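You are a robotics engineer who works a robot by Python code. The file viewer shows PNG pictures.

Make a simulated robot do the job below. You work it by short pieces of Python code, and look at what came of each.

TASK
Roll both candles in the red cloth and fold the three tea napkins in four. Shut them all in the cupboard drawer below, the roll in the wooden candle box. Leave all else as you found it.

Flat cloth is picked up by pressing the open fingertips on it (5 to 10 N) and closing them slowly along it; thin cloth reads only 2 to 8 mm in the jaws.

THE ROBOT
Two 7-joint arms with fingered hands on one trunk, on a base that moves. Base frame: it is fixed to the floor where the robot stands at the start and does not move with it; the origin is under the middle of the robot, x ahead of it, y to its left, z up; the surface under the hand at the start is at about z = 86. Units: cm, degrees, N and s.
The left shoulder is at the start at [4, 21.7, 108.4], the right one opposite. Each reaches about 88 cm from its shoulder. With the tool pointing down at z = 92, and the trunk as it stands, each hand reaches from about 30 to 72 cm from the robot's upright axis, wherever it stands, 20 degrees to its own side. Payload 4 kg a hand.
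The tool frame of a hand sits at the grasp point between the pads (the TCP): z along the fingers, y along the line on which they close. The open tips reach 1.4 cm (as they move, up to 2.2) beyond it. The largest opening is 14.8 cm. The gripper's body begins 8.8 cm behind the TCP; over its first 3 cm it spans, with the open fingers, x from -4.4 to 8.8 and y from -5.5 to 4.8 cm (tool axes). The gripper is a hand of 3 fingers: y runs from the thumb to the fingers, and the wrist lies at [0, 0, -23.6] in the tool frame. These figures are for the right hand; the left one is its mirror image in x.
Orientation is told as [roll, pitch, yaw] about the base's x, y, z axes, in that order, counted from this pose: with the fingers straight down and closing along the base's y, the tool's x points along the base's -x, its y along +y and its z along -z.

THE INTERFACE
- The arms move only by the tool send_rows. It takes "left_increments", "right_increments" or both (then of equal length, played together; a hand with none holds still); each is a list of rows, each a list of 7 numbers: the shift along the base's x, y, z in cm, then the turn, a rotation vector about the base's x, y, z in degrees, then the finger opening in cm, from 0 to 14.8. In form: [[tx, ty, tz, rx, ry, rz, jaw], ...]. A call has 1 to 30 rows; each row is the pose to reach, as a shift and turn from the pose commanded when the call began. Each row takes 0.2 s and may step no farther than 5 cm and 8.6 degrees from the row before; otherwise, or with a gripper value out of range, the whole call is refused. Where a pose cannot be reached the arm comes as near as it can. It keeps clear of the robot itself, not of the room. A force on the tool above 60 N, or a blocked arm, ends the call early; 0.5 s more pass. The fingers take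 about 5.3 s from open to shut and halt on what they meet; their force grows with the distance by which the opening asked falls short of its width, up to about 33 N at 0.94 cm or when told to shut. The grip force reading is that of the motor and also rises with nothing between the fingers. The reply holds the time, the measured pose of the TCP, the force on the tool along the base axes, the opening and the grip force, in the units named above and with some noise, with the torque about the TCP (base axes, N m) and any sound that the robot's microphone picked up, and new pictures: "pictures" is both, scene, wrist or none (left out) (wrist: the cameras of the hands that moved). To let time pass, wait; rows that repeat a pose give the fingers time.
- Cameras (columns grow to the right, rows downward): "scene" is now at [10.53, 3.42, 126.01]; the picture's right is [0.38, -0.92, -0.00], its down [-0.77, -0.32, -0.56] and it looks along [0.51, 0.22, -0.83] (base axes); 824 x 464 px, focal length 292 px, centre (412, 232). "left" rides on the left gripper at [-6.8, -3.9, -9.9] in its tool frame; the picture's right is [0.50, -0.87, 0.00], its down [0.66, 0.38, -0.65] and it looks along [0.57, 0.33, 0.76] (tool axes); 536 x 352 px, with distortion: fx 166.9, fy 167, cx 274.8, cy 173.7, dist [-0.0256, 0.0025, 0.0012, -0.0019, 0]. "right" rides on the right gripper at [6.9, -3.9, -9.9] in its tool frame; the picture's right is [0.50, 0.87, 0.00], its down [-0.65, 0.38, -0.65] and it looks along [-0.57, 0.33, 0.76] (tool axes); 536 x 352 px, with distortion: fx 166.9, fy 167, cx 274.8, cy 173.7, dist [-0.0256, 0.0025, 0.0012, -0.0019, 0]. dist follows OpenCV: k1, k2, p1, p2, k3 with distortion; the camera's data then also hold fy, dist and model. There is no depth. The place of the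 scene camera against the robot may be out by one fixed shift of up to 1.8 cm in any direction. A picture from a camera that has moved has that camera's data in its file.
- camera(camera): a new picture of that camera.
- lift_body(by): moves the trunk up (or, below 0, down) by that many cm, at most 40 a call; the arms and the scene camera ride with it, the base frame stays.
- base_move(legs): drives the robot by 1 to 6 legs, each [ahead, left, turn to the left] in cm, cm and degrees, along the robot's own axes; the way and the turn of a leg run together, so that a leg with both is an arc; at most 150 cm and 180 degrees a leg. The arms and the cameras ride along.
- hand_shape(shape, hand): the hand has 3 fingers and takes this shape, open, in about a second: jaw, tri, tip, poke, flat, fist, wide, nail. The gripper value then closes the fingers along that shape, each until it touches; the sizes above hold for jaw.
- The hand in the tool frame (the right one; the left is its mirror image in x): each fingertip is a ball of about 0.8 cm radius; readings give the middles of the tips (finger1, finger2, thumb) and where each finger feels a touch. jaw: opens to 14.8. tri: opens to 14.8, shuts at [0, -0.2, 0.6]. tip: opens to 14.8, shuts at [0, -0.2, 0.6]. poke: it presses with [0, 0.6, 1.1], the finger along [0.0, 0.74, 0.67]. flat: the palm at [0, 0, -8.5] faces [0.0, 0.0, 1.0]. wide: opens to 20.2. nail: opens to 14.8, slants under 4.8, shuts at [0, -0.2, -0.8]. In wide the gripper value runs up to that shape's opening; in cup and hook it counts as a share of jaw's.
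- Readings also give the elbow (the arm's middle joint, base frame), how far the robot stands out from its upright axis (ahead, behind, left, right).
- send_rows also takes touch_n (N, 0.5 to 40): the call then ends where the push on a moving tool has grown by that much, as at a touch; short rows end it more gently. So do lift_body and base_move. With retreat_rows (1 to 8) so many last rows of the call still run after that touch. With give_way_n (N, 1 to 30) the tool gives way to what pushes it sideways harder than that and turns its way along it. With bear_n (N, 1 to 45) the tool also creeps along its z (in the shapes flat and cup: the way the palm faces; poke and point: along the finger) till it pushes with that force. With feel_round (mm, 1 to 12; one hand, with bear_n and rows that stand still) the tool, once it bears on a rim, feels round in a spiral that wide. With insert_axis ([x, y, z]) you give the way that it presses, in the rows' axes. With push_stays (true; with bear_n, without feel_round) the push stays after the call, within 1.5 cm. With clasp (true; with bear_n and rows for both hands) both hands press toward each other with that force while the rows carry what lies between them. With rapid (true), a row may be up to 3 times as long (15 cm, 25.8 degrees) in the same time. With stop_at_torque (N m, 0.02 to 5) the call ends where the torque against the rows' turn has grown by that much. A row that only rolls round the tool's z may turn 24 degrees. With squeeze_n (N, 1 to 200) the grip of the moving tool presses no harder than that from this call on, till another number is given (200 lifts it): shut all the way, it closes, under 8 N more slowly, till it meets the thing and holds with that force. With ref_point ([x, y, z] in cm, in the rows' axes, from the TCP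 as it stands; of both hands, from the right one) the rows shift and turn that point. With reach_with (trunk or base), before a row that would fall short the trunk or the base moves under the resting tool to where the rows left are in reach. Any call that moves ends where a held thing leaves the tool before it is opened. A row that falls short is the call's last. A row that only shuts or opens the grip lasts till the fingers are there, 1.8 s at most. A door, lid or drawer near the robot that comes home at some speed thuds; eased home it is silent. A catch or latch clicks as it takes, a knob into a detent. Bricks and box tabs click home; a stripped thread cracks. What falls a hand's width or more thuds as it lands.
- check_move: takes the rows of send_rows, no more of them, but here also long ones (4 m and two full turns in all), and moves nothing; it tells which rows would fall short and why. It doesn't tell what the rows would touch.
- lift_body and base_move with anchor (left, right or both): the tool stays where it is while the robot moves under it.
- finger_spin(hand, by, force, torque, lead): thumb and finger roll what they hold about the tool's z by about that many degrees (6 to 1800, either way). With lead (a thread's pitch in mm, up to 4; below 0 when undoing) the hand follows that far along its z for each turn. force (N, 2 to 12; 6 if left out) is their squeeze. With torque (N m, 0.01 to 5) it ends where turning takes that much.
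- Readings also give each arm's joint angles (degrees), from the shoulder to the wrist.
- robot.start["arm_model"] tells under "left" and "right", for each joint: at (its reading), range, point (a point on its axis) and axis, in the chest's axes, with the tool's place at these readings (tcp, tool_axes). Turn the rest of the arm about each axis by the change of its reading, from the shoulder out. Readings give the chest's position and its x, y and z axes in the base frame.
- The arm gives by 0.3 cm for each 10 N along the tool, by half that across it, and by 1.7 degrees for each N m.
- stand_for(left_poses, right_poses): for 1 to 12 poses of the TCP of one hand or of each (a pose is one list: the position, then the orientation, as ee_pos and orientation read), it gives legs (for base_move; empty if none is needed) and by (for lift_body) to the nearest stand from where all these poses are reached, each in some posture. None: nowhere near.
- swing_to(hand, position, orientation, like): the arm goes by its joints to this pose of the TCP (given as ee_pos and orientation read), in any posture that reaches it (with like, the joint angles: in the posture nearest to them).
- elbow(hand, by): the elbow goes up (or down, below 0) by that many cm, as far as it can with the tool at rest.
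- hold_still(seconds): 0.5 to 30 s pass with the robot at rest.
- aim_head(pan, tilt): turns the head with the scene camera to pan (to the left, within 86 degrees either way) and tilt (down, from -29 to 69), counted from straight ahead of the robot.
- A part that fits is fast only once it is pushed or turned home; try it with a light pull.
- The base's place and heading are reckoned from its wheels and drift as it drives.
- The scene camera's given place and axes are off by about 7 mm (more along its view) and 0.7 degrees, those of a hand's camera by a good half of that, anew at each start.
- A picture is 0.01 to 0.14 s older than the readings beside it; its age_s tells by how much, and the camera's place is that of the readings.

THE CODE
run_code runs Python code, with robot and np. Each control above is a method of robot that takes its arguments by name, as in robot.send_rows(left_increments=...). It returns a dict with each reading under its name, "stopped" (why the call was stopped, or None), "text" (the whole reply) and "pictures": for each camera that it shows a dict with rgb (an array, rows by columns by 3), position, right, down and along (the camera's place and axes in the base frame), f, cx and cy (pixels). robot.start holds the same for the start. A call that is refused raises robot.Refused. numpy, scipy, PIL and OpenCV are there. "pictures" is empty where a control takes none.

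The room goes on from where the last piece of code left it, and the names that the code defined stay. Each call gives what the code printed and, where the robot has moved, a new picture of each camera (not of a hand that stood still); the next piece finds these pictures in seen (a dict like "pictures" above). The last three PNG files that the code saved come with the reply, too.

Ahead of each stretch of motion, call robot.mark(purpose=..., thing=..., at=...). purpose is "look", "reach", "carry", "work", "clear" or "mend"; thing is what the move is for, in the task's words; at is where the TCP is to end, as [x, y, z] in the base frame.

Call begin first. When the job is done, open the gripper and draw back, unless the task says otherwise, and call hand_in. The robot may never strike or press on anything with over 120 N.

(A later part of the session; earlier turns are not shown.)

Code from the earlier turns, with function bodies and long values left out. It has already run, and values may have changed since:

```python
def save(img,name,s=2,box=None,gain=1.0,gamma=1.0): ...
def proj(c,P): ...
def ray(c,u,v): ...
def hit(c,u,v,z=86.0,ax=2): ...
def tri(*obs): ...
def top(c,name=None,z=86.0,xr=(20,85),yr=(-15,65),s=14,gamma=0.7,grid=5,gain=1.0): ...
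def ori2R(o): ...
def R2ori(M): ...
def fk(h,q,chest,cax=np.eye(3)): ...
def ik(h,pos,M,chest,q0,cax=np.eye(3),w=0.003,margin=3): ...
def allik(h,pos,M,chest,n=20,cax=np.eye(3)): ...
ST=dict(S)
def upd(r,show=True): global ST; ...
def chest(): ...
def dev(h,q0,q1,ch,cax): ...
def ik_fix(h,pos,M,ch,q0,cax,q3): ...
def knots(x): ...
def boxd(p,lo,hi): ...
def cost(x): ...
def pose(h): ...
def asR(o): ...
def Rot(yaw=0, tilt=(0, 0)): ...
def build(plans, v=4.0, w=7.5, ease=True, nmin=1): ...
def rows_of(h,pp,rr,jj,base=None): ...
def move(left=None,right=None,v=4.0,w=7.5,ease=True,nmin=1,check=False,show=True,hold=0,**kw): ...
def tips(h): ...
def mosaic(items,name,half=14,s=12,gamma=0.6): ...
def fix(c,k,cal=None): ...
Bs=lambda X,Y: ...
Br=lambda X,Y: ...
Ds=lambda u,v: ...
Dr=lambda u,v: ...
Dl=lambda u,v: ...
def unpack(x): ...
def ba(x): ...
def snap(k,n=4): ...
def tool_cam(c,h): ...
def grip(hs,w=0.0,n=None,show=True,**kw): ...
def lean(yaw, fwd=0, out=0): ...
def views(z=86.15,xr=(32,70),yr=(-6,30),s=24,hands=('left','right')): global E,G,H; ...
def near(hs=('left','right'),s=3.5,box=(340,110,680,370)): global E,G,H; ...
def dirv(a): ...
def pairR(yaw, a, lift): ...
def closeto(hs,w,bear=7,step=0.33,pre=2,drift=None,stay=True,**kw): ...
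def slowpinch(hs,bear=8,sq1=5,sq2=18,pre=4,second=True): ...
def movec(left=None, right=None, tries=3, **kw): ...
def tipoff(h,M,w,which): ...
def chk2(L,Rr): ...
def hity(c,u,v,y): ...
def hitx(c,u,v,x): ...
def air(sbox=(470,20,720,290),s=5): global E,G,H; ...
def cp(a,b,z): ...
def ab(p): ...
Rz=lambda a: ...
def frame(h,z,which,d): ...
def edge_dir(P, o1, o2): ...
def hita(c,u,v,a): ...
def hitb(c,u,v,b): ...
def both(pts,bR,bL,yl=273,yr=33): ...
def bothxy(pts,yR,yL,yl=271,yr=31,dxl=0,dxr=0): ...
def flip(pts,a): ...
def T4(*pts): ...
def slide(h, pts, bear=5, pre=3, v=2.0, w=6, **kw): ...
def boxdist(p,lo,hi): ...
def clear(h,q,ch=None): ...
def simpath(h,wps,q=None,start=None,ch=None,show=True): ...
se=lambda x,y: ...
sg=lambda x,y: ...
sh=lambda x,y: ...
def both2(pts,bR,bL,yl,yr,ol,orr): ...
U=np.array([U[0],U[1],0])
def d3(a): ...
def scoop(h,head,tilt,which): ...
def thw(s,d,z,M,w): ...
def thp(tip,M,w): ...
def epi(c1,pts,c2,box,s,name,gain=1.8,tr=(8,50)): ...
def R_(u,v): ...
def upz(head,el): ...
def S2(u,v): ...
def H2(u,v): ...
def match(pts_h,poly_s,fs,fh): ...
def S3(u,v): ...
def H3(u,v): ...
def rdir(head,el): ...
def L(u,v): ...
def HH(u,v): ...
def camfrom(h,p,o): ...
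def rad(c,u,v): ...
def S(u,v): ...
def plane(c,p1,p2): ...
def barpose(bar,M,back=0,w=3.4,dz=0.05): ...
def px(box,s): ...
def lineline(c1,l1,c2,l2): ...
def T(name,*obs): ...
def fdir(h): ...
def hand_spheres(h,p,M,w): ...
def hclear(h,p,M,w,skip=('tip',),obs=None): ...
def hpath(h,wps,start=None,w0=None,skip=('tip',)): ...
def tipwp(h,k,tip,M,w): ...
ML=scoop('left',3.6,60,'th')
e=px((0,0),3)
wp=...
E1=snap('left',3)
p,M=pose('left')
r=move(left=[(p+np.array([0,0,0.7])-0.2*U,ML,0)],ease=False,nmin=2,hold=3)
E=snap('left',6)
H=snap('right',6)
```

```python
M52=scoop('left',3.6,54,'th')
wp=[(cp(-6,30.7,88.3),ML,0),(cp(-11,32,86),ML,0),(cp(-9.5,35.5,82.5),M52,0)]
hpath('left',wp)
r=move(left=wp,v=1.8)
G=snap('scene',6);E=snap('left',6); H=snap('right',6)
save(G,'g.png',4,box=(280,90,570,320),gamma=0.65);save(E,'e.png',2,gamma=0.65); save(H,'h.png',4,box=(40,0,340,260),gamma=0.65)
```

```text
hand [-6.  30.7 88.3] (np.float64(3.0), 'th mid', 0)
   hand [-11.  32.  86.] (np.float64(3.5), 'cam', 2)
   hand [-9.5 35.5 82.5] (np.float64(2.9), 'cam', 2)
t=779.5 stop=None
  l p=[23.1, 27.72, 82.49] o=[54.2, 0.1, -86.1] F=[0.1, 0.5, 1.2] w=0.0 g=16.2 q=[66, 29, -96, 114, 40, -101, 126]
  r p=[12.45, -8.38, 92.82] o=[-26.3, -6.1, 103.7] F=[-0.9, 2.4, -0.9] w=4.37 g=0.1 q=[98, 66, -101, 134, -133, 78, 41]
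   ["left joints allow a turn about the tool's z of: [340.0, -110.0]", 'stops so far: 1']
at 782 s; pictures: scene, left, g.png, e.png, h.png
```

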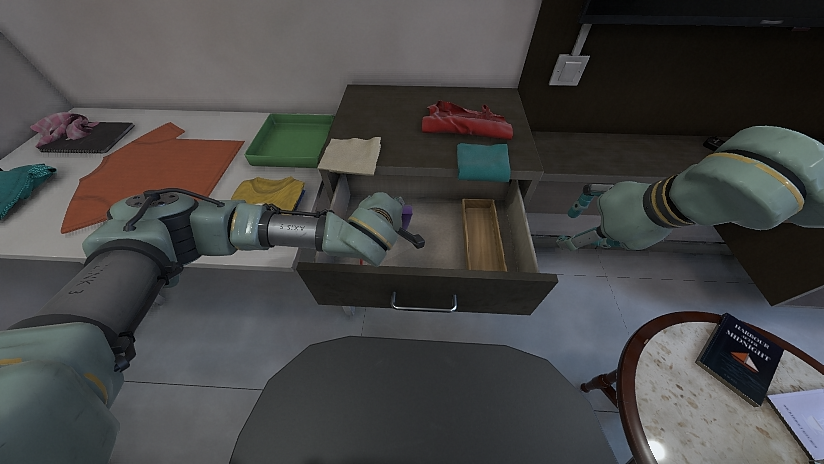

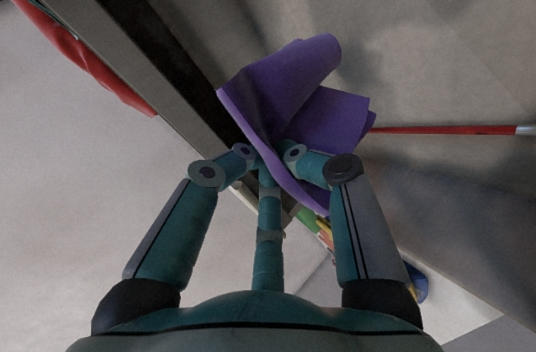

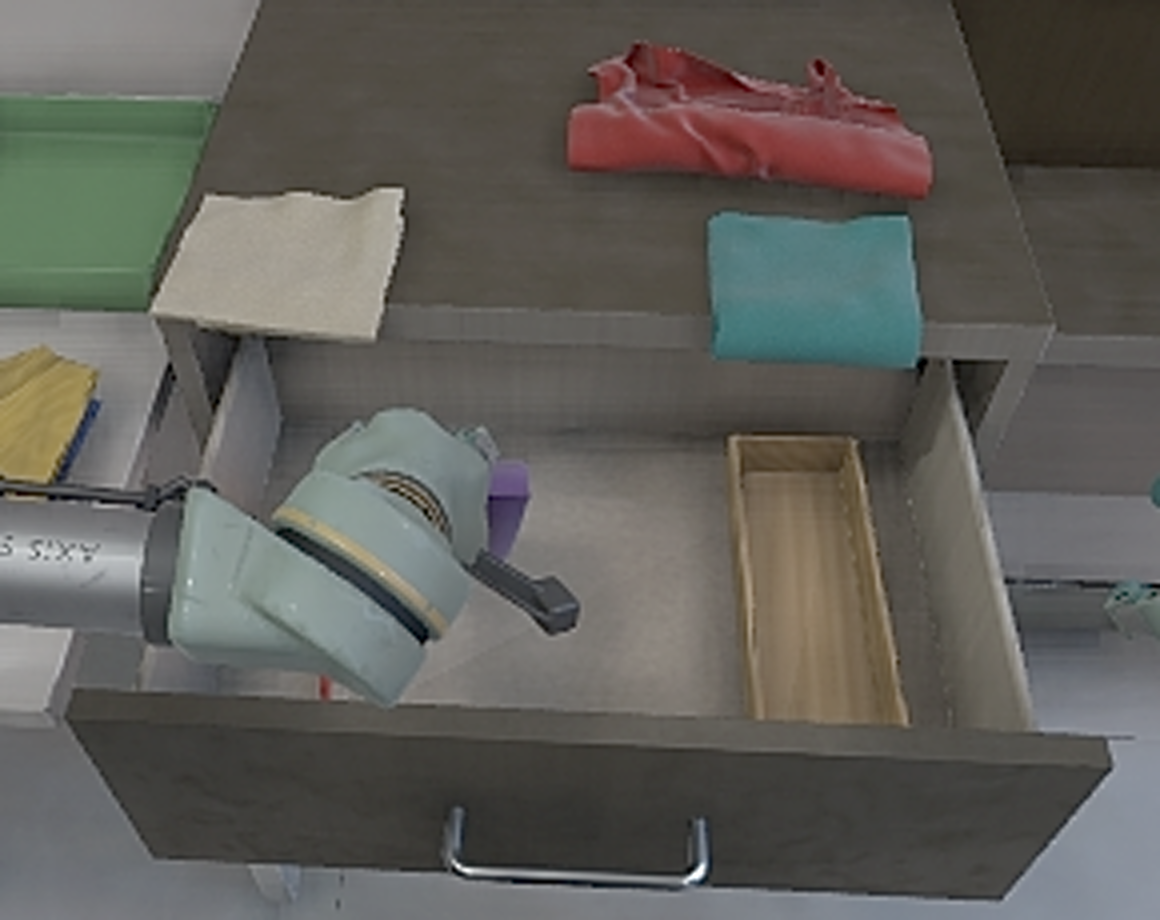

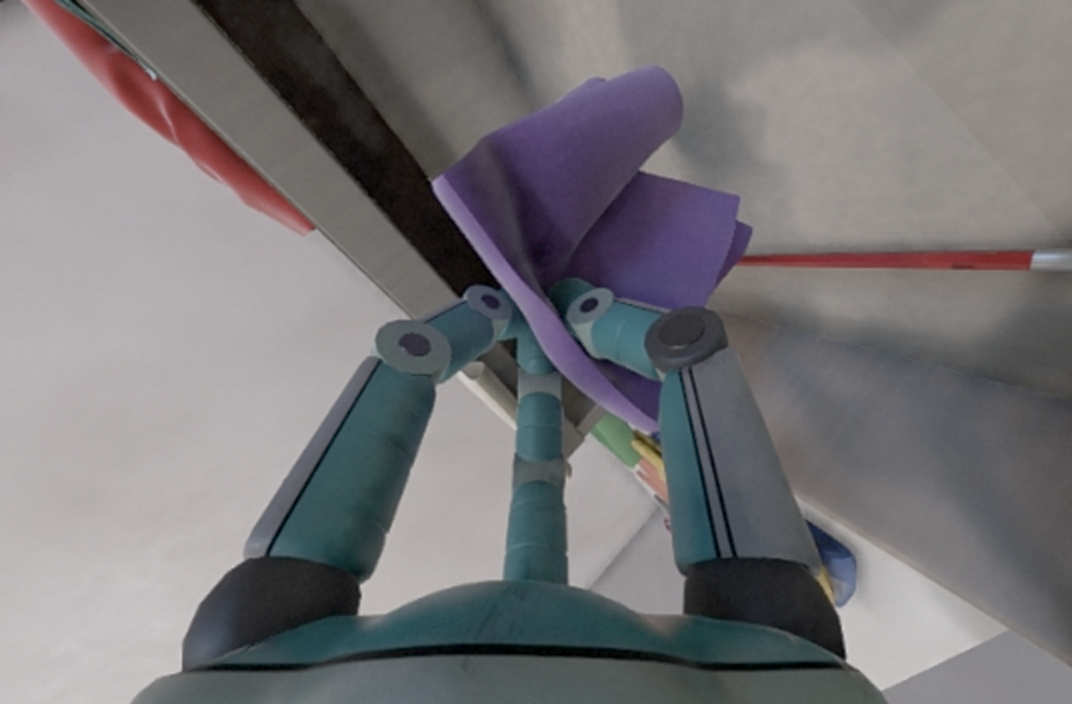

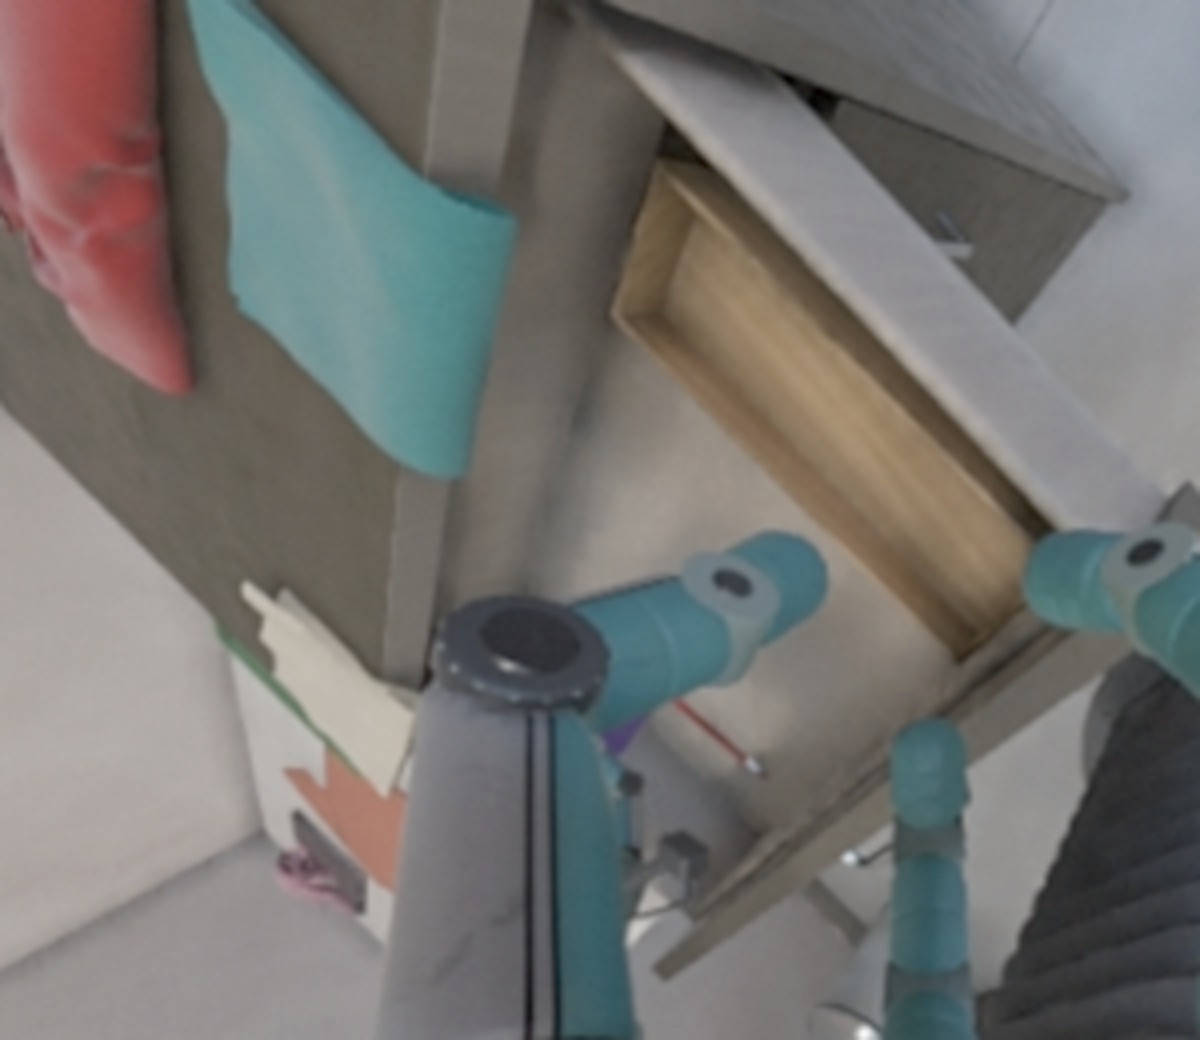

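```python
SL=lambda t,hd=3.6: scoop('left',hd,t,'th')
wp=[(cp(-1.5,35.8,79.8),SL(50),0),(cp(-1.8,35.8,77.8),SL(47),0),(cp(-4,35.8,75.6),SL(42),0),(cp(-7,35.8,73),SL(35),0),(cp(-9.7,35.8,70.8),SL(28),0)]
hpath('left',wp); simpath('left',wp)
r=move(left=wp,v=1.3,w=4)
G=snap('scene',6);E=snap('left',6); H=snap('right',6)
save(G,'g.png',4,box=(280,90,570,320),gamma=0.65);save(E,'e.png',2,gamma=0.65); save(H,'h.png',4,box=(40,0,340,260),gamma=0.65)
```

```text
hand [-1.5 35.8 79.8] (np.float64(1.3), 'f1 mid', 0)
   hand [-1.8 35.8 77.8] (np.float64(1.4), 'f1 mid', 0)
   hand [-4.  35.8 75.6] (np.float64(2.2), 'f1 kn', 0)
   hand [-7.  35.8 73. ] (np.float64(3.6), 'th mid', 5)
   hand [-9.7 35.8 70.8] (np.float64(1.8), 'th mid', 5)
l [31.1 28.4 79.8] q [ 70.  24. -97.  92.  41. -78. 111.] err 0.00 elb [ -0.  51. 103.] wr [13. 27. 95.] clear 10.4
l [30.8 28.3 77.8] q [ 70.  24. -98.  89.  43. -75. 109.] err 0.00 elb [  0.  50. 102.] wr [14. 27. 94.] clear 12.2
l [28.6 28.2 75.6] q [ 69.  24. -99.  90.  47. -76. 108.] err 0.00 elb [ -0.  50. 102.] wr [13. 27. 93.] clear 10.8
l [25.6 28.1 73. ] q [  68.   24. -100.   91.   54.  -77.  107.] err 0.00 elb [ -0.  50. 102.] wr [12. 27. 92.] clear 9.1
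l [22.9 27.9 70.8] q [  68.   24. -100.   90.   61.  -77.  104.] err 0.00 elb [ -0.  50. 101.] wr [12. 27. 92.] clear 7.9
t=786.1 stop=None
  l p=[22.94, 27.86, 70.84] o=[27.9, 0.1, -86.3] F=[0.6, -0.4, 1.4] w=0.0 g=15.8 q=[68, 24, -101, 91, 61, -77, 105]
  r p=[12.44, -8.39, 92.82] o=[-26.3, -6.1, 103.6] F=[-0.6, 2.6, -0.9] w=4.37 g=0.0 q=[98, 66, -101, 134, -133, 78, 41]
   ["left joints allow a turn about the tool's z of: [300.0, -110.0]", 'stops so far: 1']
at 787 s; pictures: scene, left, g.png, e.png, h.png
```

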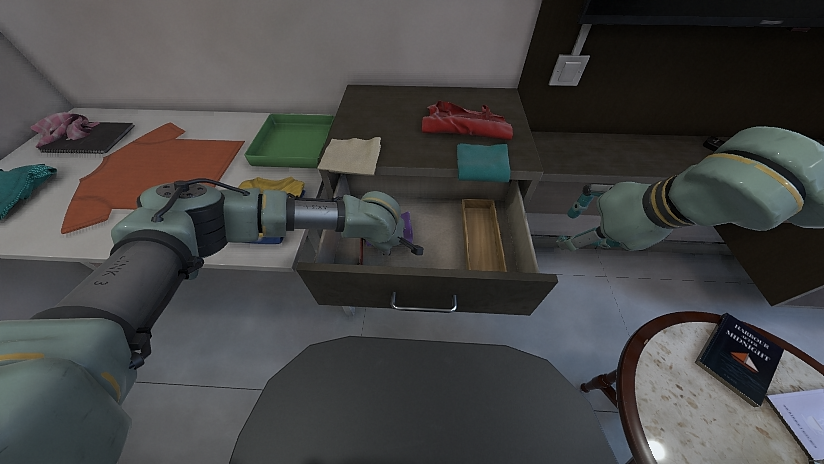

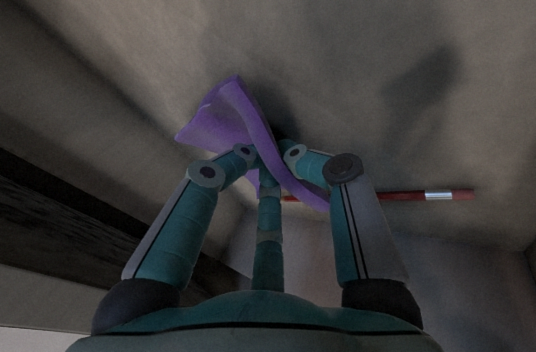

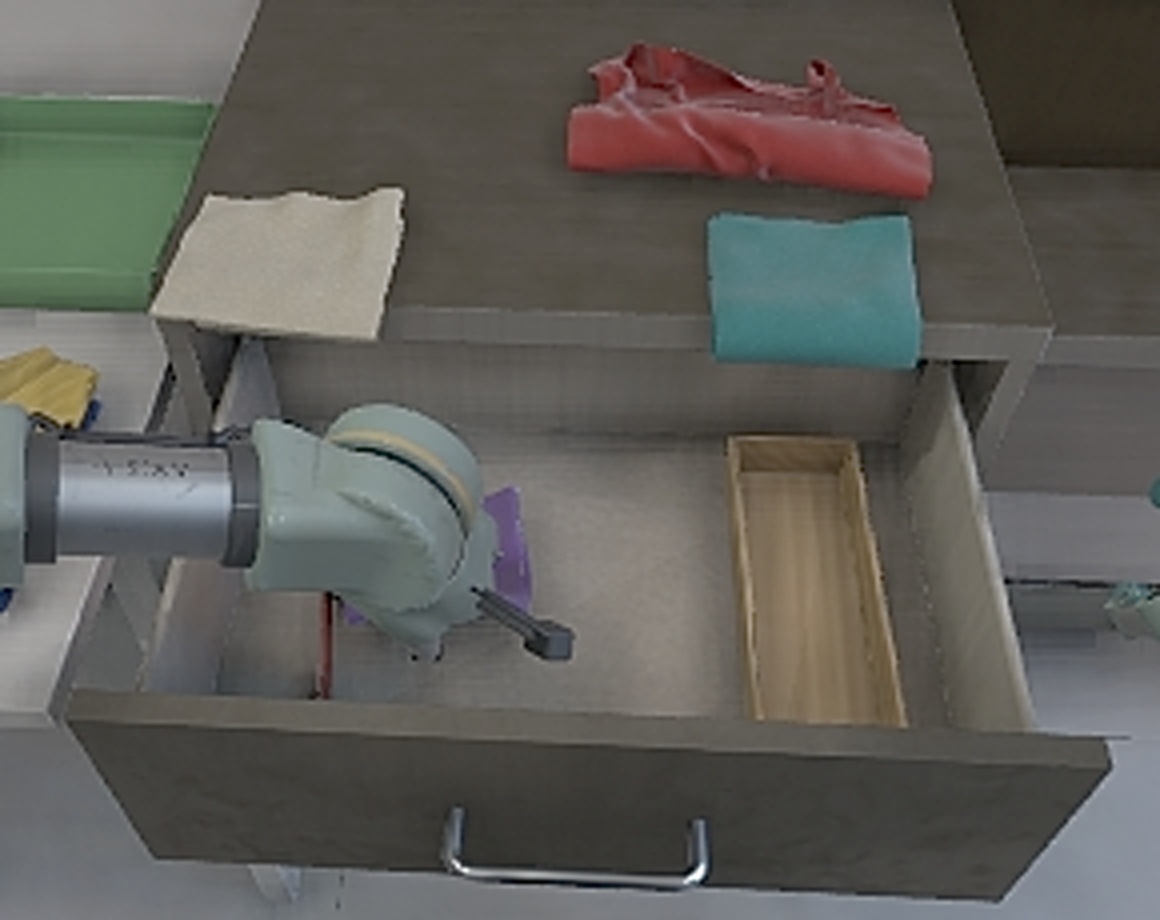

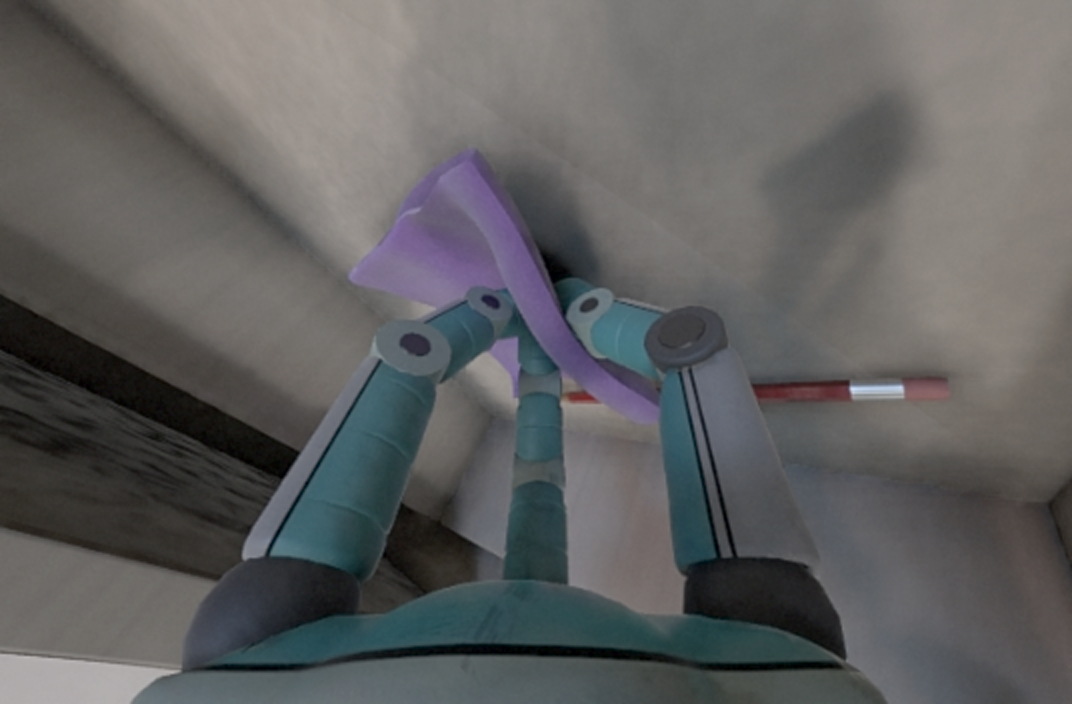

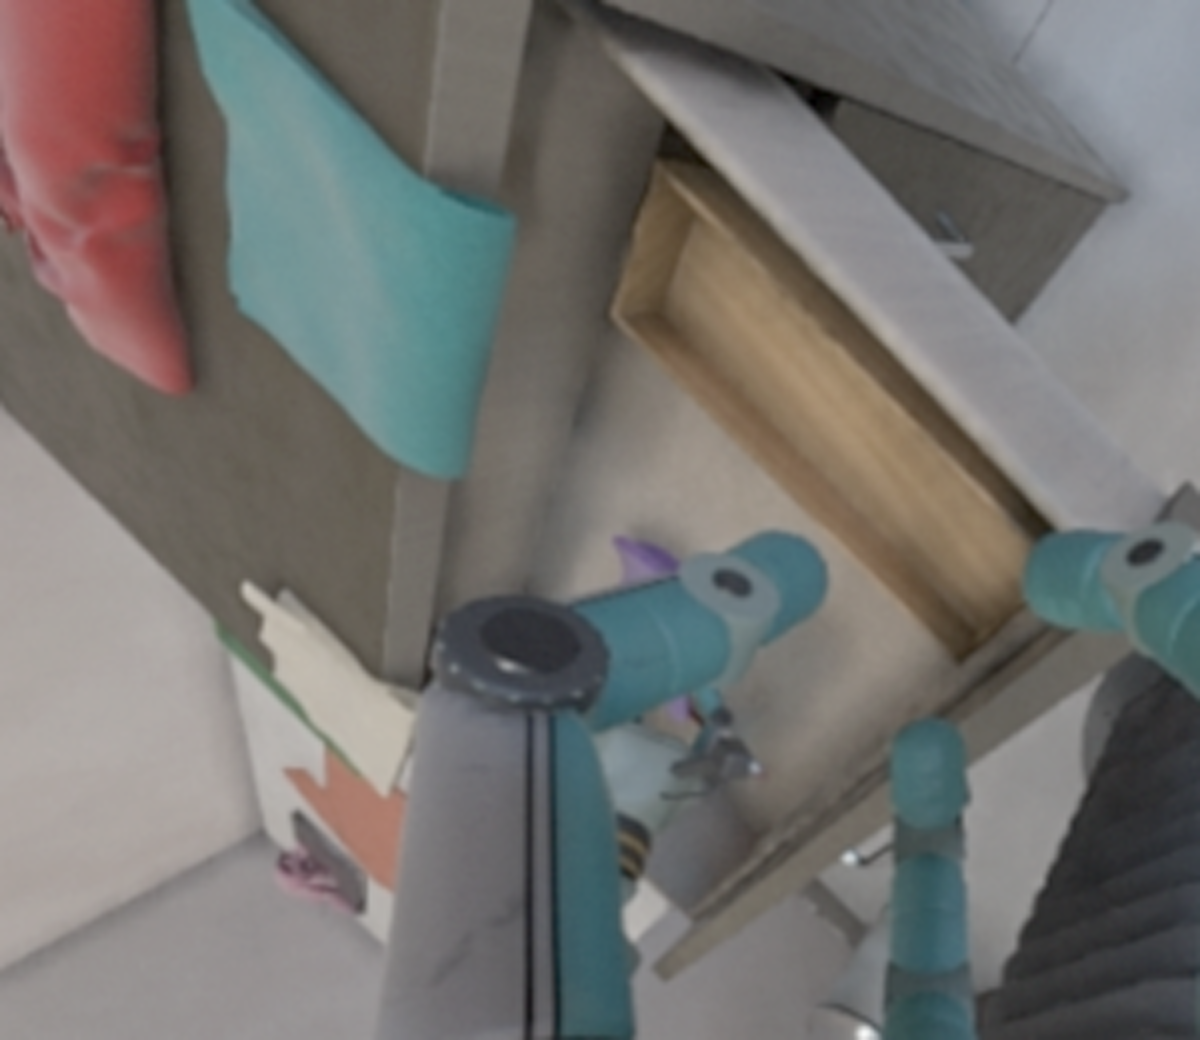

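```python
robot.mark(purpose='clear',thing='purple tea napkin',at=[float(x) for x in cp(-11,35.8,75)])
r=move(left=[(cp(-9.9,35.8,71.5),SL(28),5.2)],ease=False,show=False)
wp=[(cp(-11,35.8,75),SL(30),5.5),(cp(-10,28,82),SL(42),6),tipwp('left','th',cp(-6,13,82.3),ML,6.8)]
hpath('left',wp); simpath('left',wp)
robot.mark(purpose='reach',thing='teal tea napkin',at=[float(x) for x in wp[-1][0]])
r=move(left=wp,v=3)
G=snap('scene',6);E=snap('left',6); H=snap('right',6)
save(G,'g.png',4,box=(280,90,570,320),gamma=0.65);save(E,'e.png',3,gamma=0.65); save(H,'h.png',4,box=(40,0,340,260),gamma=0.65)
```

```text
hand [-11.   35.8  75. ] (np.float64(2.0), 'th mid', 5)
   hand [-10.  28.  82.] (np.float64(2.7), 'cam', 2)
   hand [-4.42 13.01 86.24] (np.float64(4.7), 'cam', 2)
l [21.6 27.8 75. ] q [  72.   26. -101.  100.   63.  -84.  111.] err 0.00 elb [ -0.  52. 104.] wr [10. 27. 95.] clear 8.5
l [23.1 20.1 82. ] q [  75.   17. -100.  104.   61.  -99.  126.] err 0.00 elb [  2.  46. 105.] wr [  7.  19. 100.] clear 10.1
l [29.5  5.4 86.2] q [  75.   -8. -102.   77.   46.  -98.  130.] err 0.00 elb [  3.  31. 105.] wr [ 9.  4. 98.] clear 13.1
t=793.6 stop=None
  l p=[29.5, 5.4, 86.25] o=[60.0, 0.0, -86.8] F=[0.4, 1.3, 1.5] w=6.74 g=0.0 q=[74, -7, -101, 78, 46, -99, 130]
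  r p=[12.44, -8.37, 92.83] o=[-26.3, -6.1, 103.6] F=[-1.0, 2.6, -1.1] w=4.37 g=0.2 q=[98, 66, -101, 134, -133, 79, 41]
   ["left joints allow a turn about the tool's z of: [320.0, -90.0]", 'stops so far: 1']
at 794 s; pictures: scene, left, g.png, e.png, h.png
```

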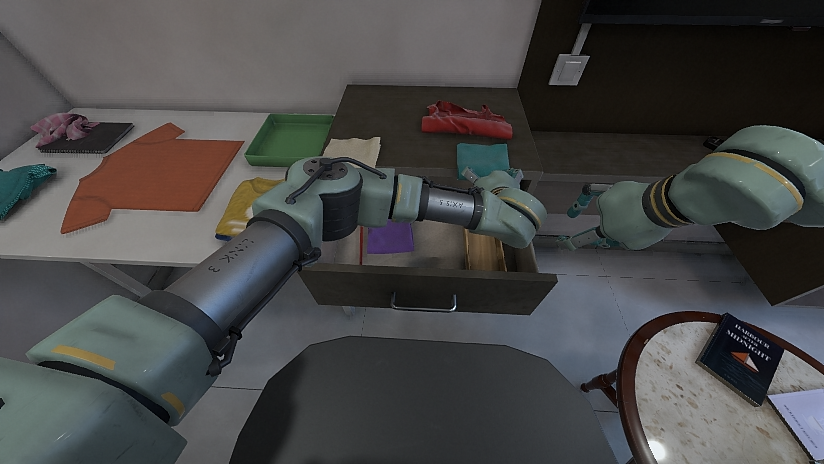

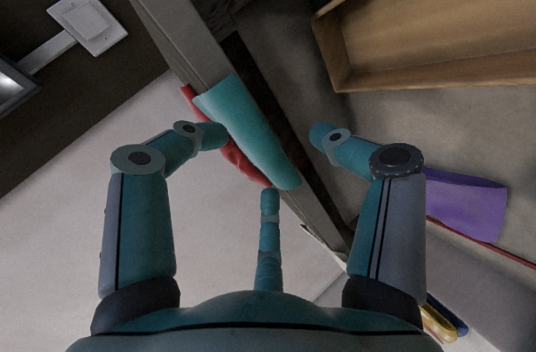

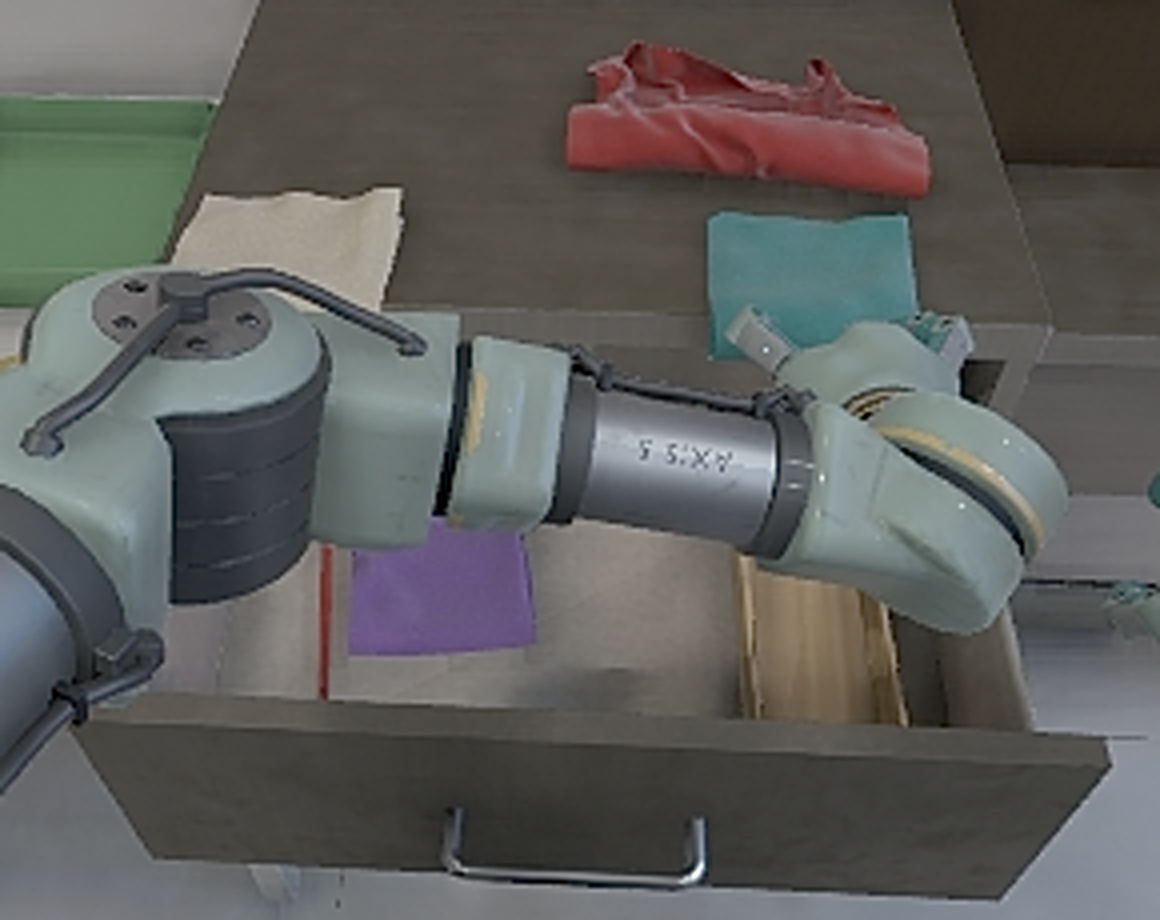

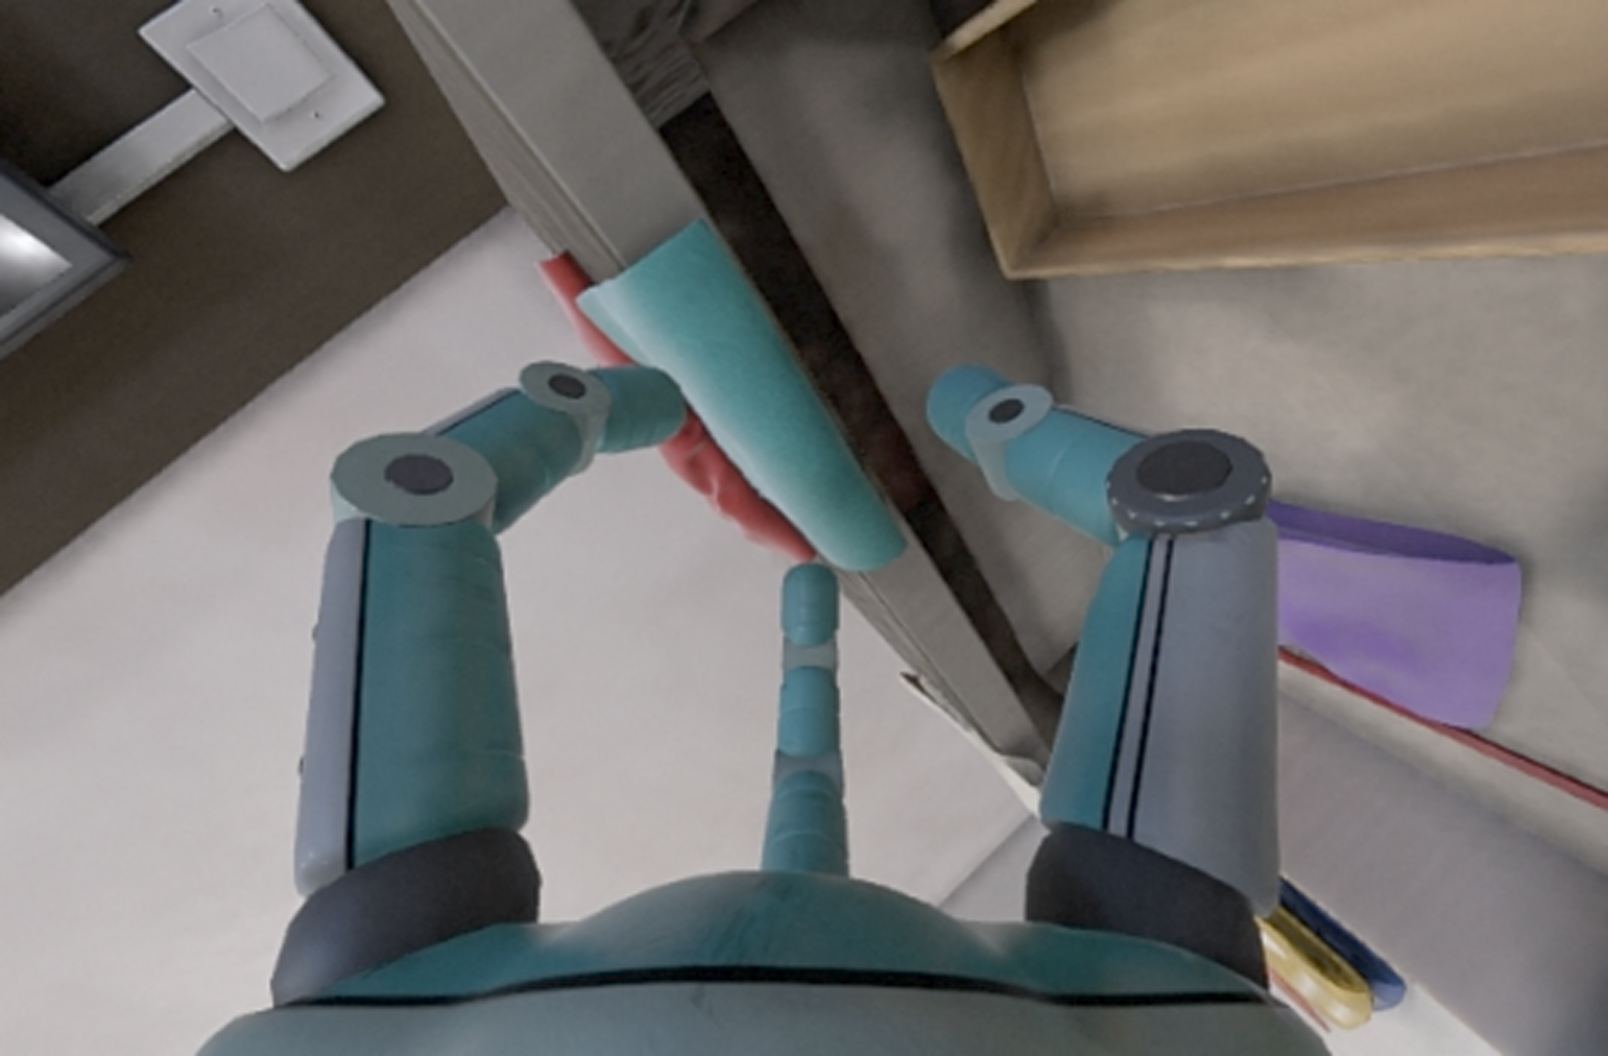

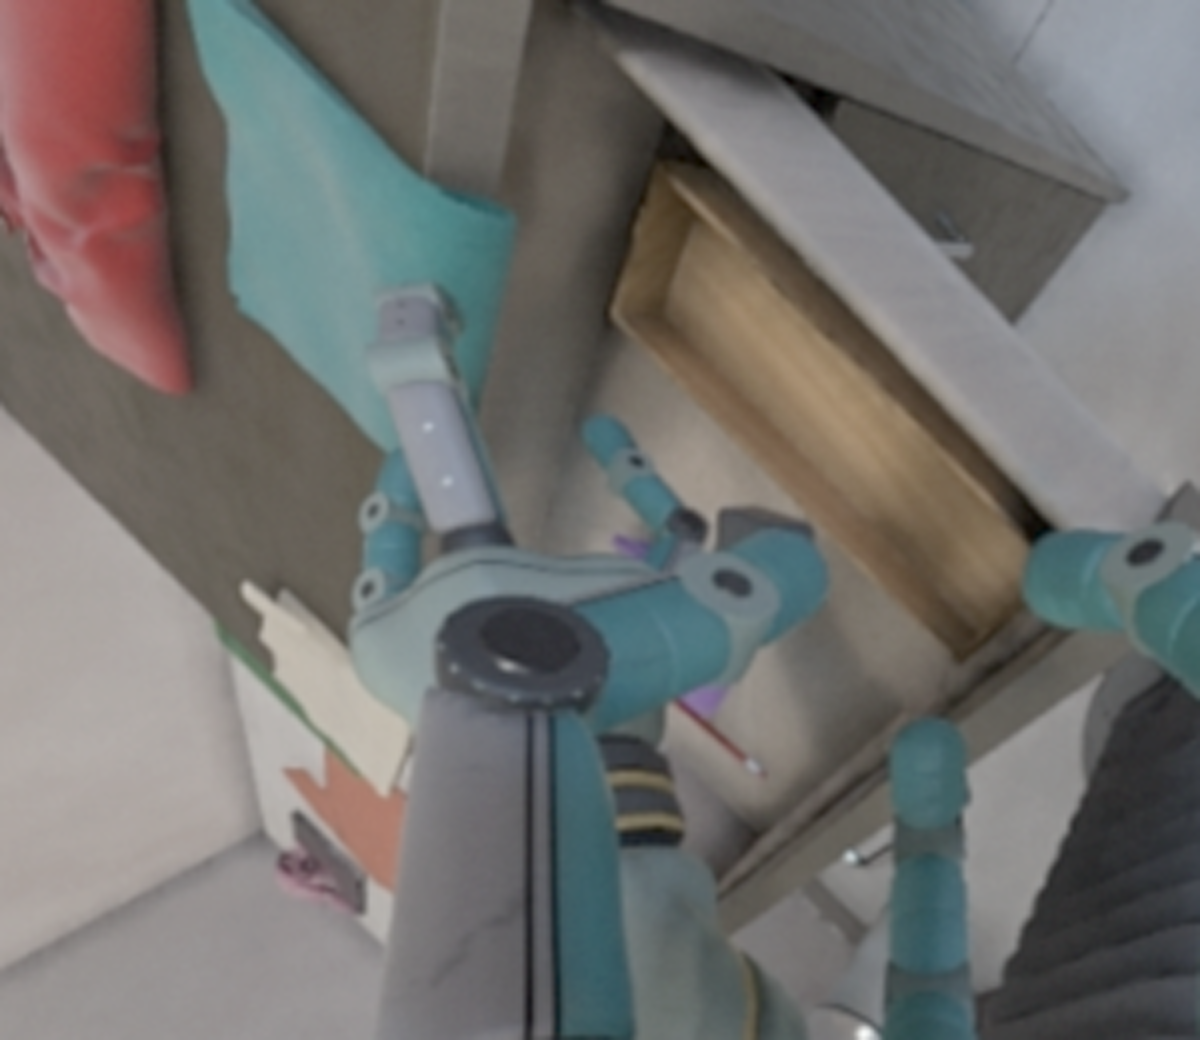

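```python
g3=px((280,90),4)
T('teal right',(G,*g3(914,366)),(E,*e(702,220)))
T('teal left',(G,*g3(714,358)),(E,*e(905,545)))
T('purple front right',(G,*g3(536,643)),(E,*e(1520,562)))
T('purple front left',(G,*g3(350,655)),(E,*e(1485,728)))
T('box back-left rim',(G,*g3(728,437)),(E,*e(1008,278)))
T('box back-right rim',(G,*g3(856,439)),(E,*e(932,58)))
T('box back-left floor',(G,*g3(741,472)),(E,*e(1055,222)))
T('box back-right floor',(G,*g3(843,473)),(E,*e(1018,48)))
print([ab(hit(E,*e(*q),71.7)) for q in ((1008,278),(1600,250),(932,58),(1025,0))])
```

```text
teal right [-0.4   6.99 83.67] [0.03 0.03]
teal left [-1.22 19.19 84.24] [0.12 0.12]
purple front right [-12.34  29.15  68.79] [0.18 0.18]
purple front left [-13.71  41.35  68.47] [0.03 0.03]
box back-left rim [ 4.69 16.5  71.43] [0.07 0.07]
box back-right rim [ 4.95  7.43 71.42] [0.18 0.18]
box back-left floor [ 3.47 15.3  69.14] [0.05 0.05]
box back-right floor [ 1.68  8.54 71.02] [0.38 0.38]
[array([ 4.25, 16.32, 71.7 ]), array([-12.14,  15.93,  71.7 ]), array([ 4.34,  7.47, 71.7 ]), array([-0.21,  7.47, 71.7 ])]
at 794 s; pictures: none, as the robot has not moved
```

```python
wp=[tipwp('left','th',cp(-2.5,13,82.3),ML,7),tipwp('left','th',cp(-0.5,13,82.5),ML,7),tipwp('left','th',cp(-0.52,13,83.2),ML,6.4),tipwp('left','th',cp(-0.9,13,84.2),ML,5.2),tipwp('left','th',cp(-0.95,13,85.0),ML,4.0),tipwp('left','th',cp(-0.65,13,85.7),ML,3.0)]
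robot.mark(purpose='reach',thing='teal tea napkin',at=[float(x) for x in wp[-1][0]])
r=move(left=wp,v=0.8)
print([ab(t) for t in tips('left')], r.get('left_touch'))
E=snap('left',6); H=snap('right',6)
save(E,'e.png',4,box=(130,40,400,280),gamma=0.65); save(H,'h.png',6,box=(70,0,230,160),gamma=0.65)
```

```text
t=797.6 stop=None
  l p=[33.89, 5.65, 87.91] o=[60.0, 0.1, -86.4] F=[0.5, 1.7, 1.3] w=2.42 g=3.3 q=[77, -8, -100, 69, 45, -89, 122]
  r p=[12.45, -8.4, 92.83] o=[-26.3, -6.1, 103.6] F=[-0.9, 2.8, -1.1] w=4.37 g=0.0 q=[98, 66, -101, 134, -133, 79, 41]
   ["left joints allow a turn about the tool's z of: [310.0, -90.0]", 'stops so far: 1']
[array([ 0.47, 11.85, 88.39]), array([ 0.51, 14.03, 88.35]), array([-0.47, 12.96, 86.47])] None
at 798 s; pictures: scene, left, e.png, h.png
```

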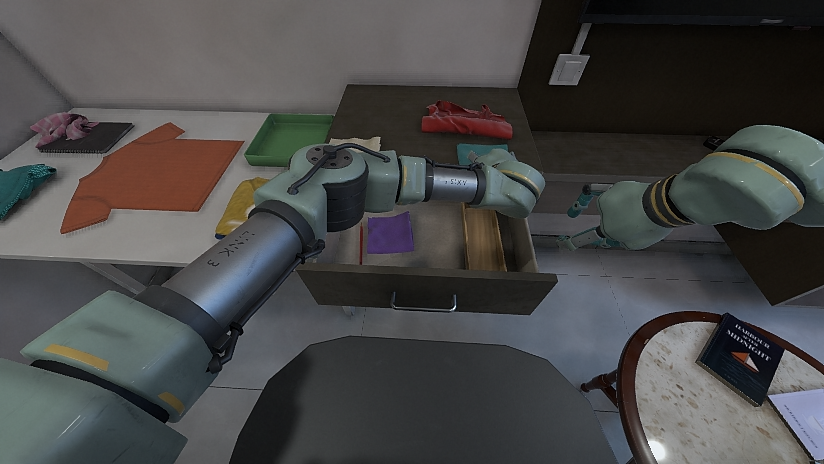

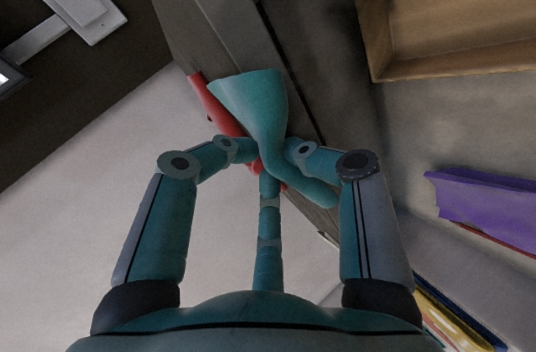

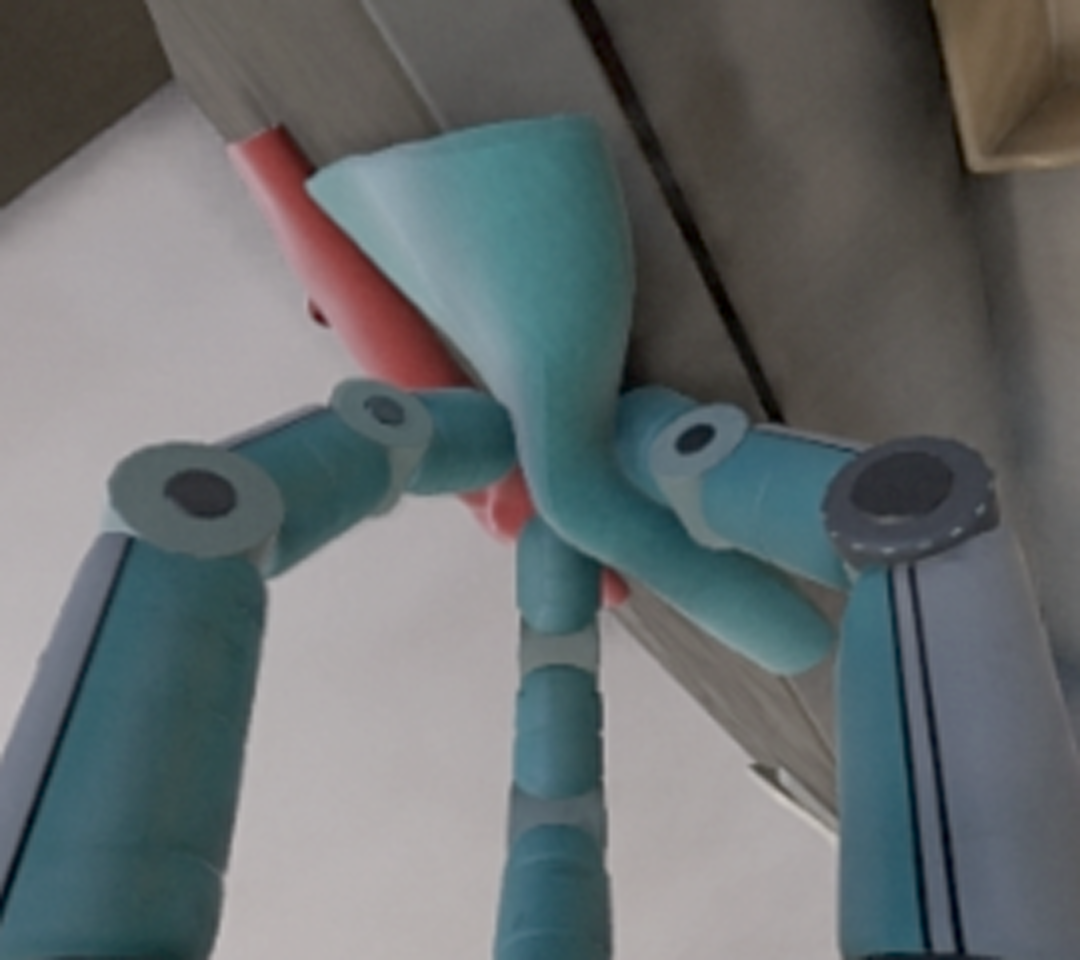

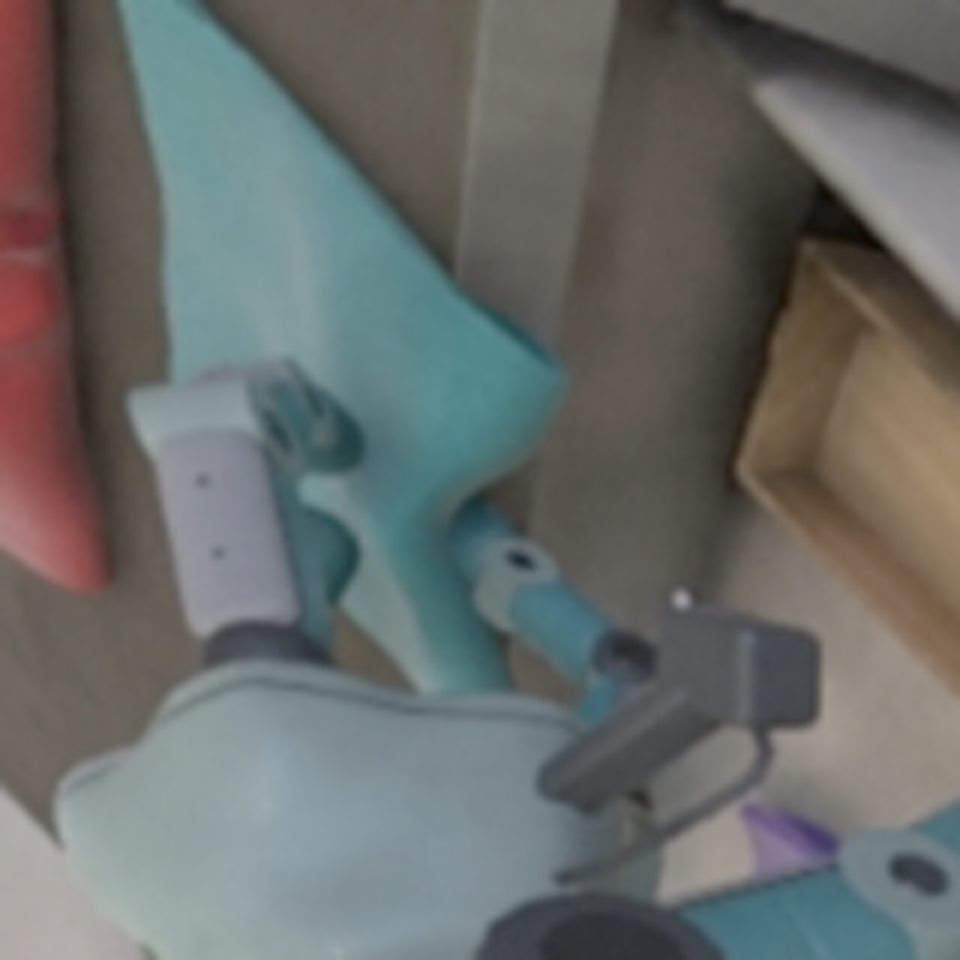

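```python
r=grip('left',0,squeeze_n=16)
print(ST['left_fingertips'], r.get('left_touch'))
E1=snap('left',4); save(E1,'e1.png',4,box=(130,40,400,280),gamma=0.65)
if ST['left_gripper_force']>10 and ST['left_fingertips'][2][1]<-1.05:
    robot.mark(purpose='carry',thing='teal tea napkin',at=[float(x) for x in cp(-8,23,70.8)])
    wp=[(cp(-6,14,88.3),ML,0),(cp(-11,19,86),ML,0),(cp(-8,22.7,81.5),SL(56),0),(cp(-0.8,23,79.3),SL(55),0)]
    hpath('left',wp); simpath('left',wp)
    c=min(hclear('left',*wp[-1]),hclear('left',*wp[-2]))
    if c[0]>0.8: r=move(left=wp,v=1.8)
G=snap('scene',6);E=snap('left',6); H=snap('right',6)
save(E,'e.png',2,gamma=0.65); save(H,'h.png',4,box=(40,0,340,260),gamma=0.65)
```

```text
t=799.2 stop=None
  l p=[33.91, 5.73, 87.95] o=[60.0, 0.1, -86.4] F=[0.9, 1.3, 1.6] w=1.82 g=15.8 q=[77, -8, -100, 69, 45, -89, 122]
  r p=[12.45, -8.4, 92.83] o=[-26.3, -6.1, 103.6] F=[-0.7, 2.7, -1.0] w=4.37 g=0.0 q=[98, 66, -101, 134, -133, 79, 41]
[[-0.8, 0.42, 0.22], [0.68, 0.42, 0.15], [-0.04, -1.17, 0.27]] None
   hand [-6.  14.  88.3] (np.float64(2.8), 'th mid', 0)
   hand [-11.  19.  86.] (np.float64(3.5), 'cam', 2)
   hand [-8.  22.7 81.5] (np.float64(3.0), 'cam', 2)
   hand [-0.8 23.  79.3] (np.float64(1.2), 'f1 mid', 0)
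l [27.8  6.3 88.3] q [  76.   -5.  -99.   85.   49. -105.  132.] err 0.00 elb [  4.  32. 105.] wr [  7.   5. 100.] clear 14.9
l [22.6 11.1 86. ] q [  71.    3. -100.  101.   50. -118.  141.] err 0.00 elb [  3.  37. 102.] wr [ 2. 10. 98.] clear 12.2
l [25.3 14.9 81.5] q [  71.    8. -104.   96.   45. -102.  135.] err 0.00 elb [  3.  40. 102.] wr [ 6. 14. 95.] clear 9.0
l [32.5 15.6 79.3] q [  73.    5. -106.   77.   40.  -81.  124.] err 0.00 elb [  3.  38. 103.] wr [13. 14. 93.] clear 9.3
t=803.3 stop=None
  l p=[32.47, 15.6, 79.32] o=[55.2, 0.1, -86.3] F=[0.7, 0.3, 0.8] w=1.68 g=16.2 q=[73, 4, -107, 78, 41, -82, 125]
  r p=[12.45, -8.4, 92.82] o=[-26.3, -6.1, 103.6] F=[0.0, 2.6, -0.9] w=4.37 g=0.0 q=[98, 66, -101, 134, -133, 79, 41]
   ["left joints allow a turn about the tool's z of: [320.0, -110.0]", 'stops so far: 1']
at 804 s; pictures: scene, left, e1.png, e.png, h.png
```

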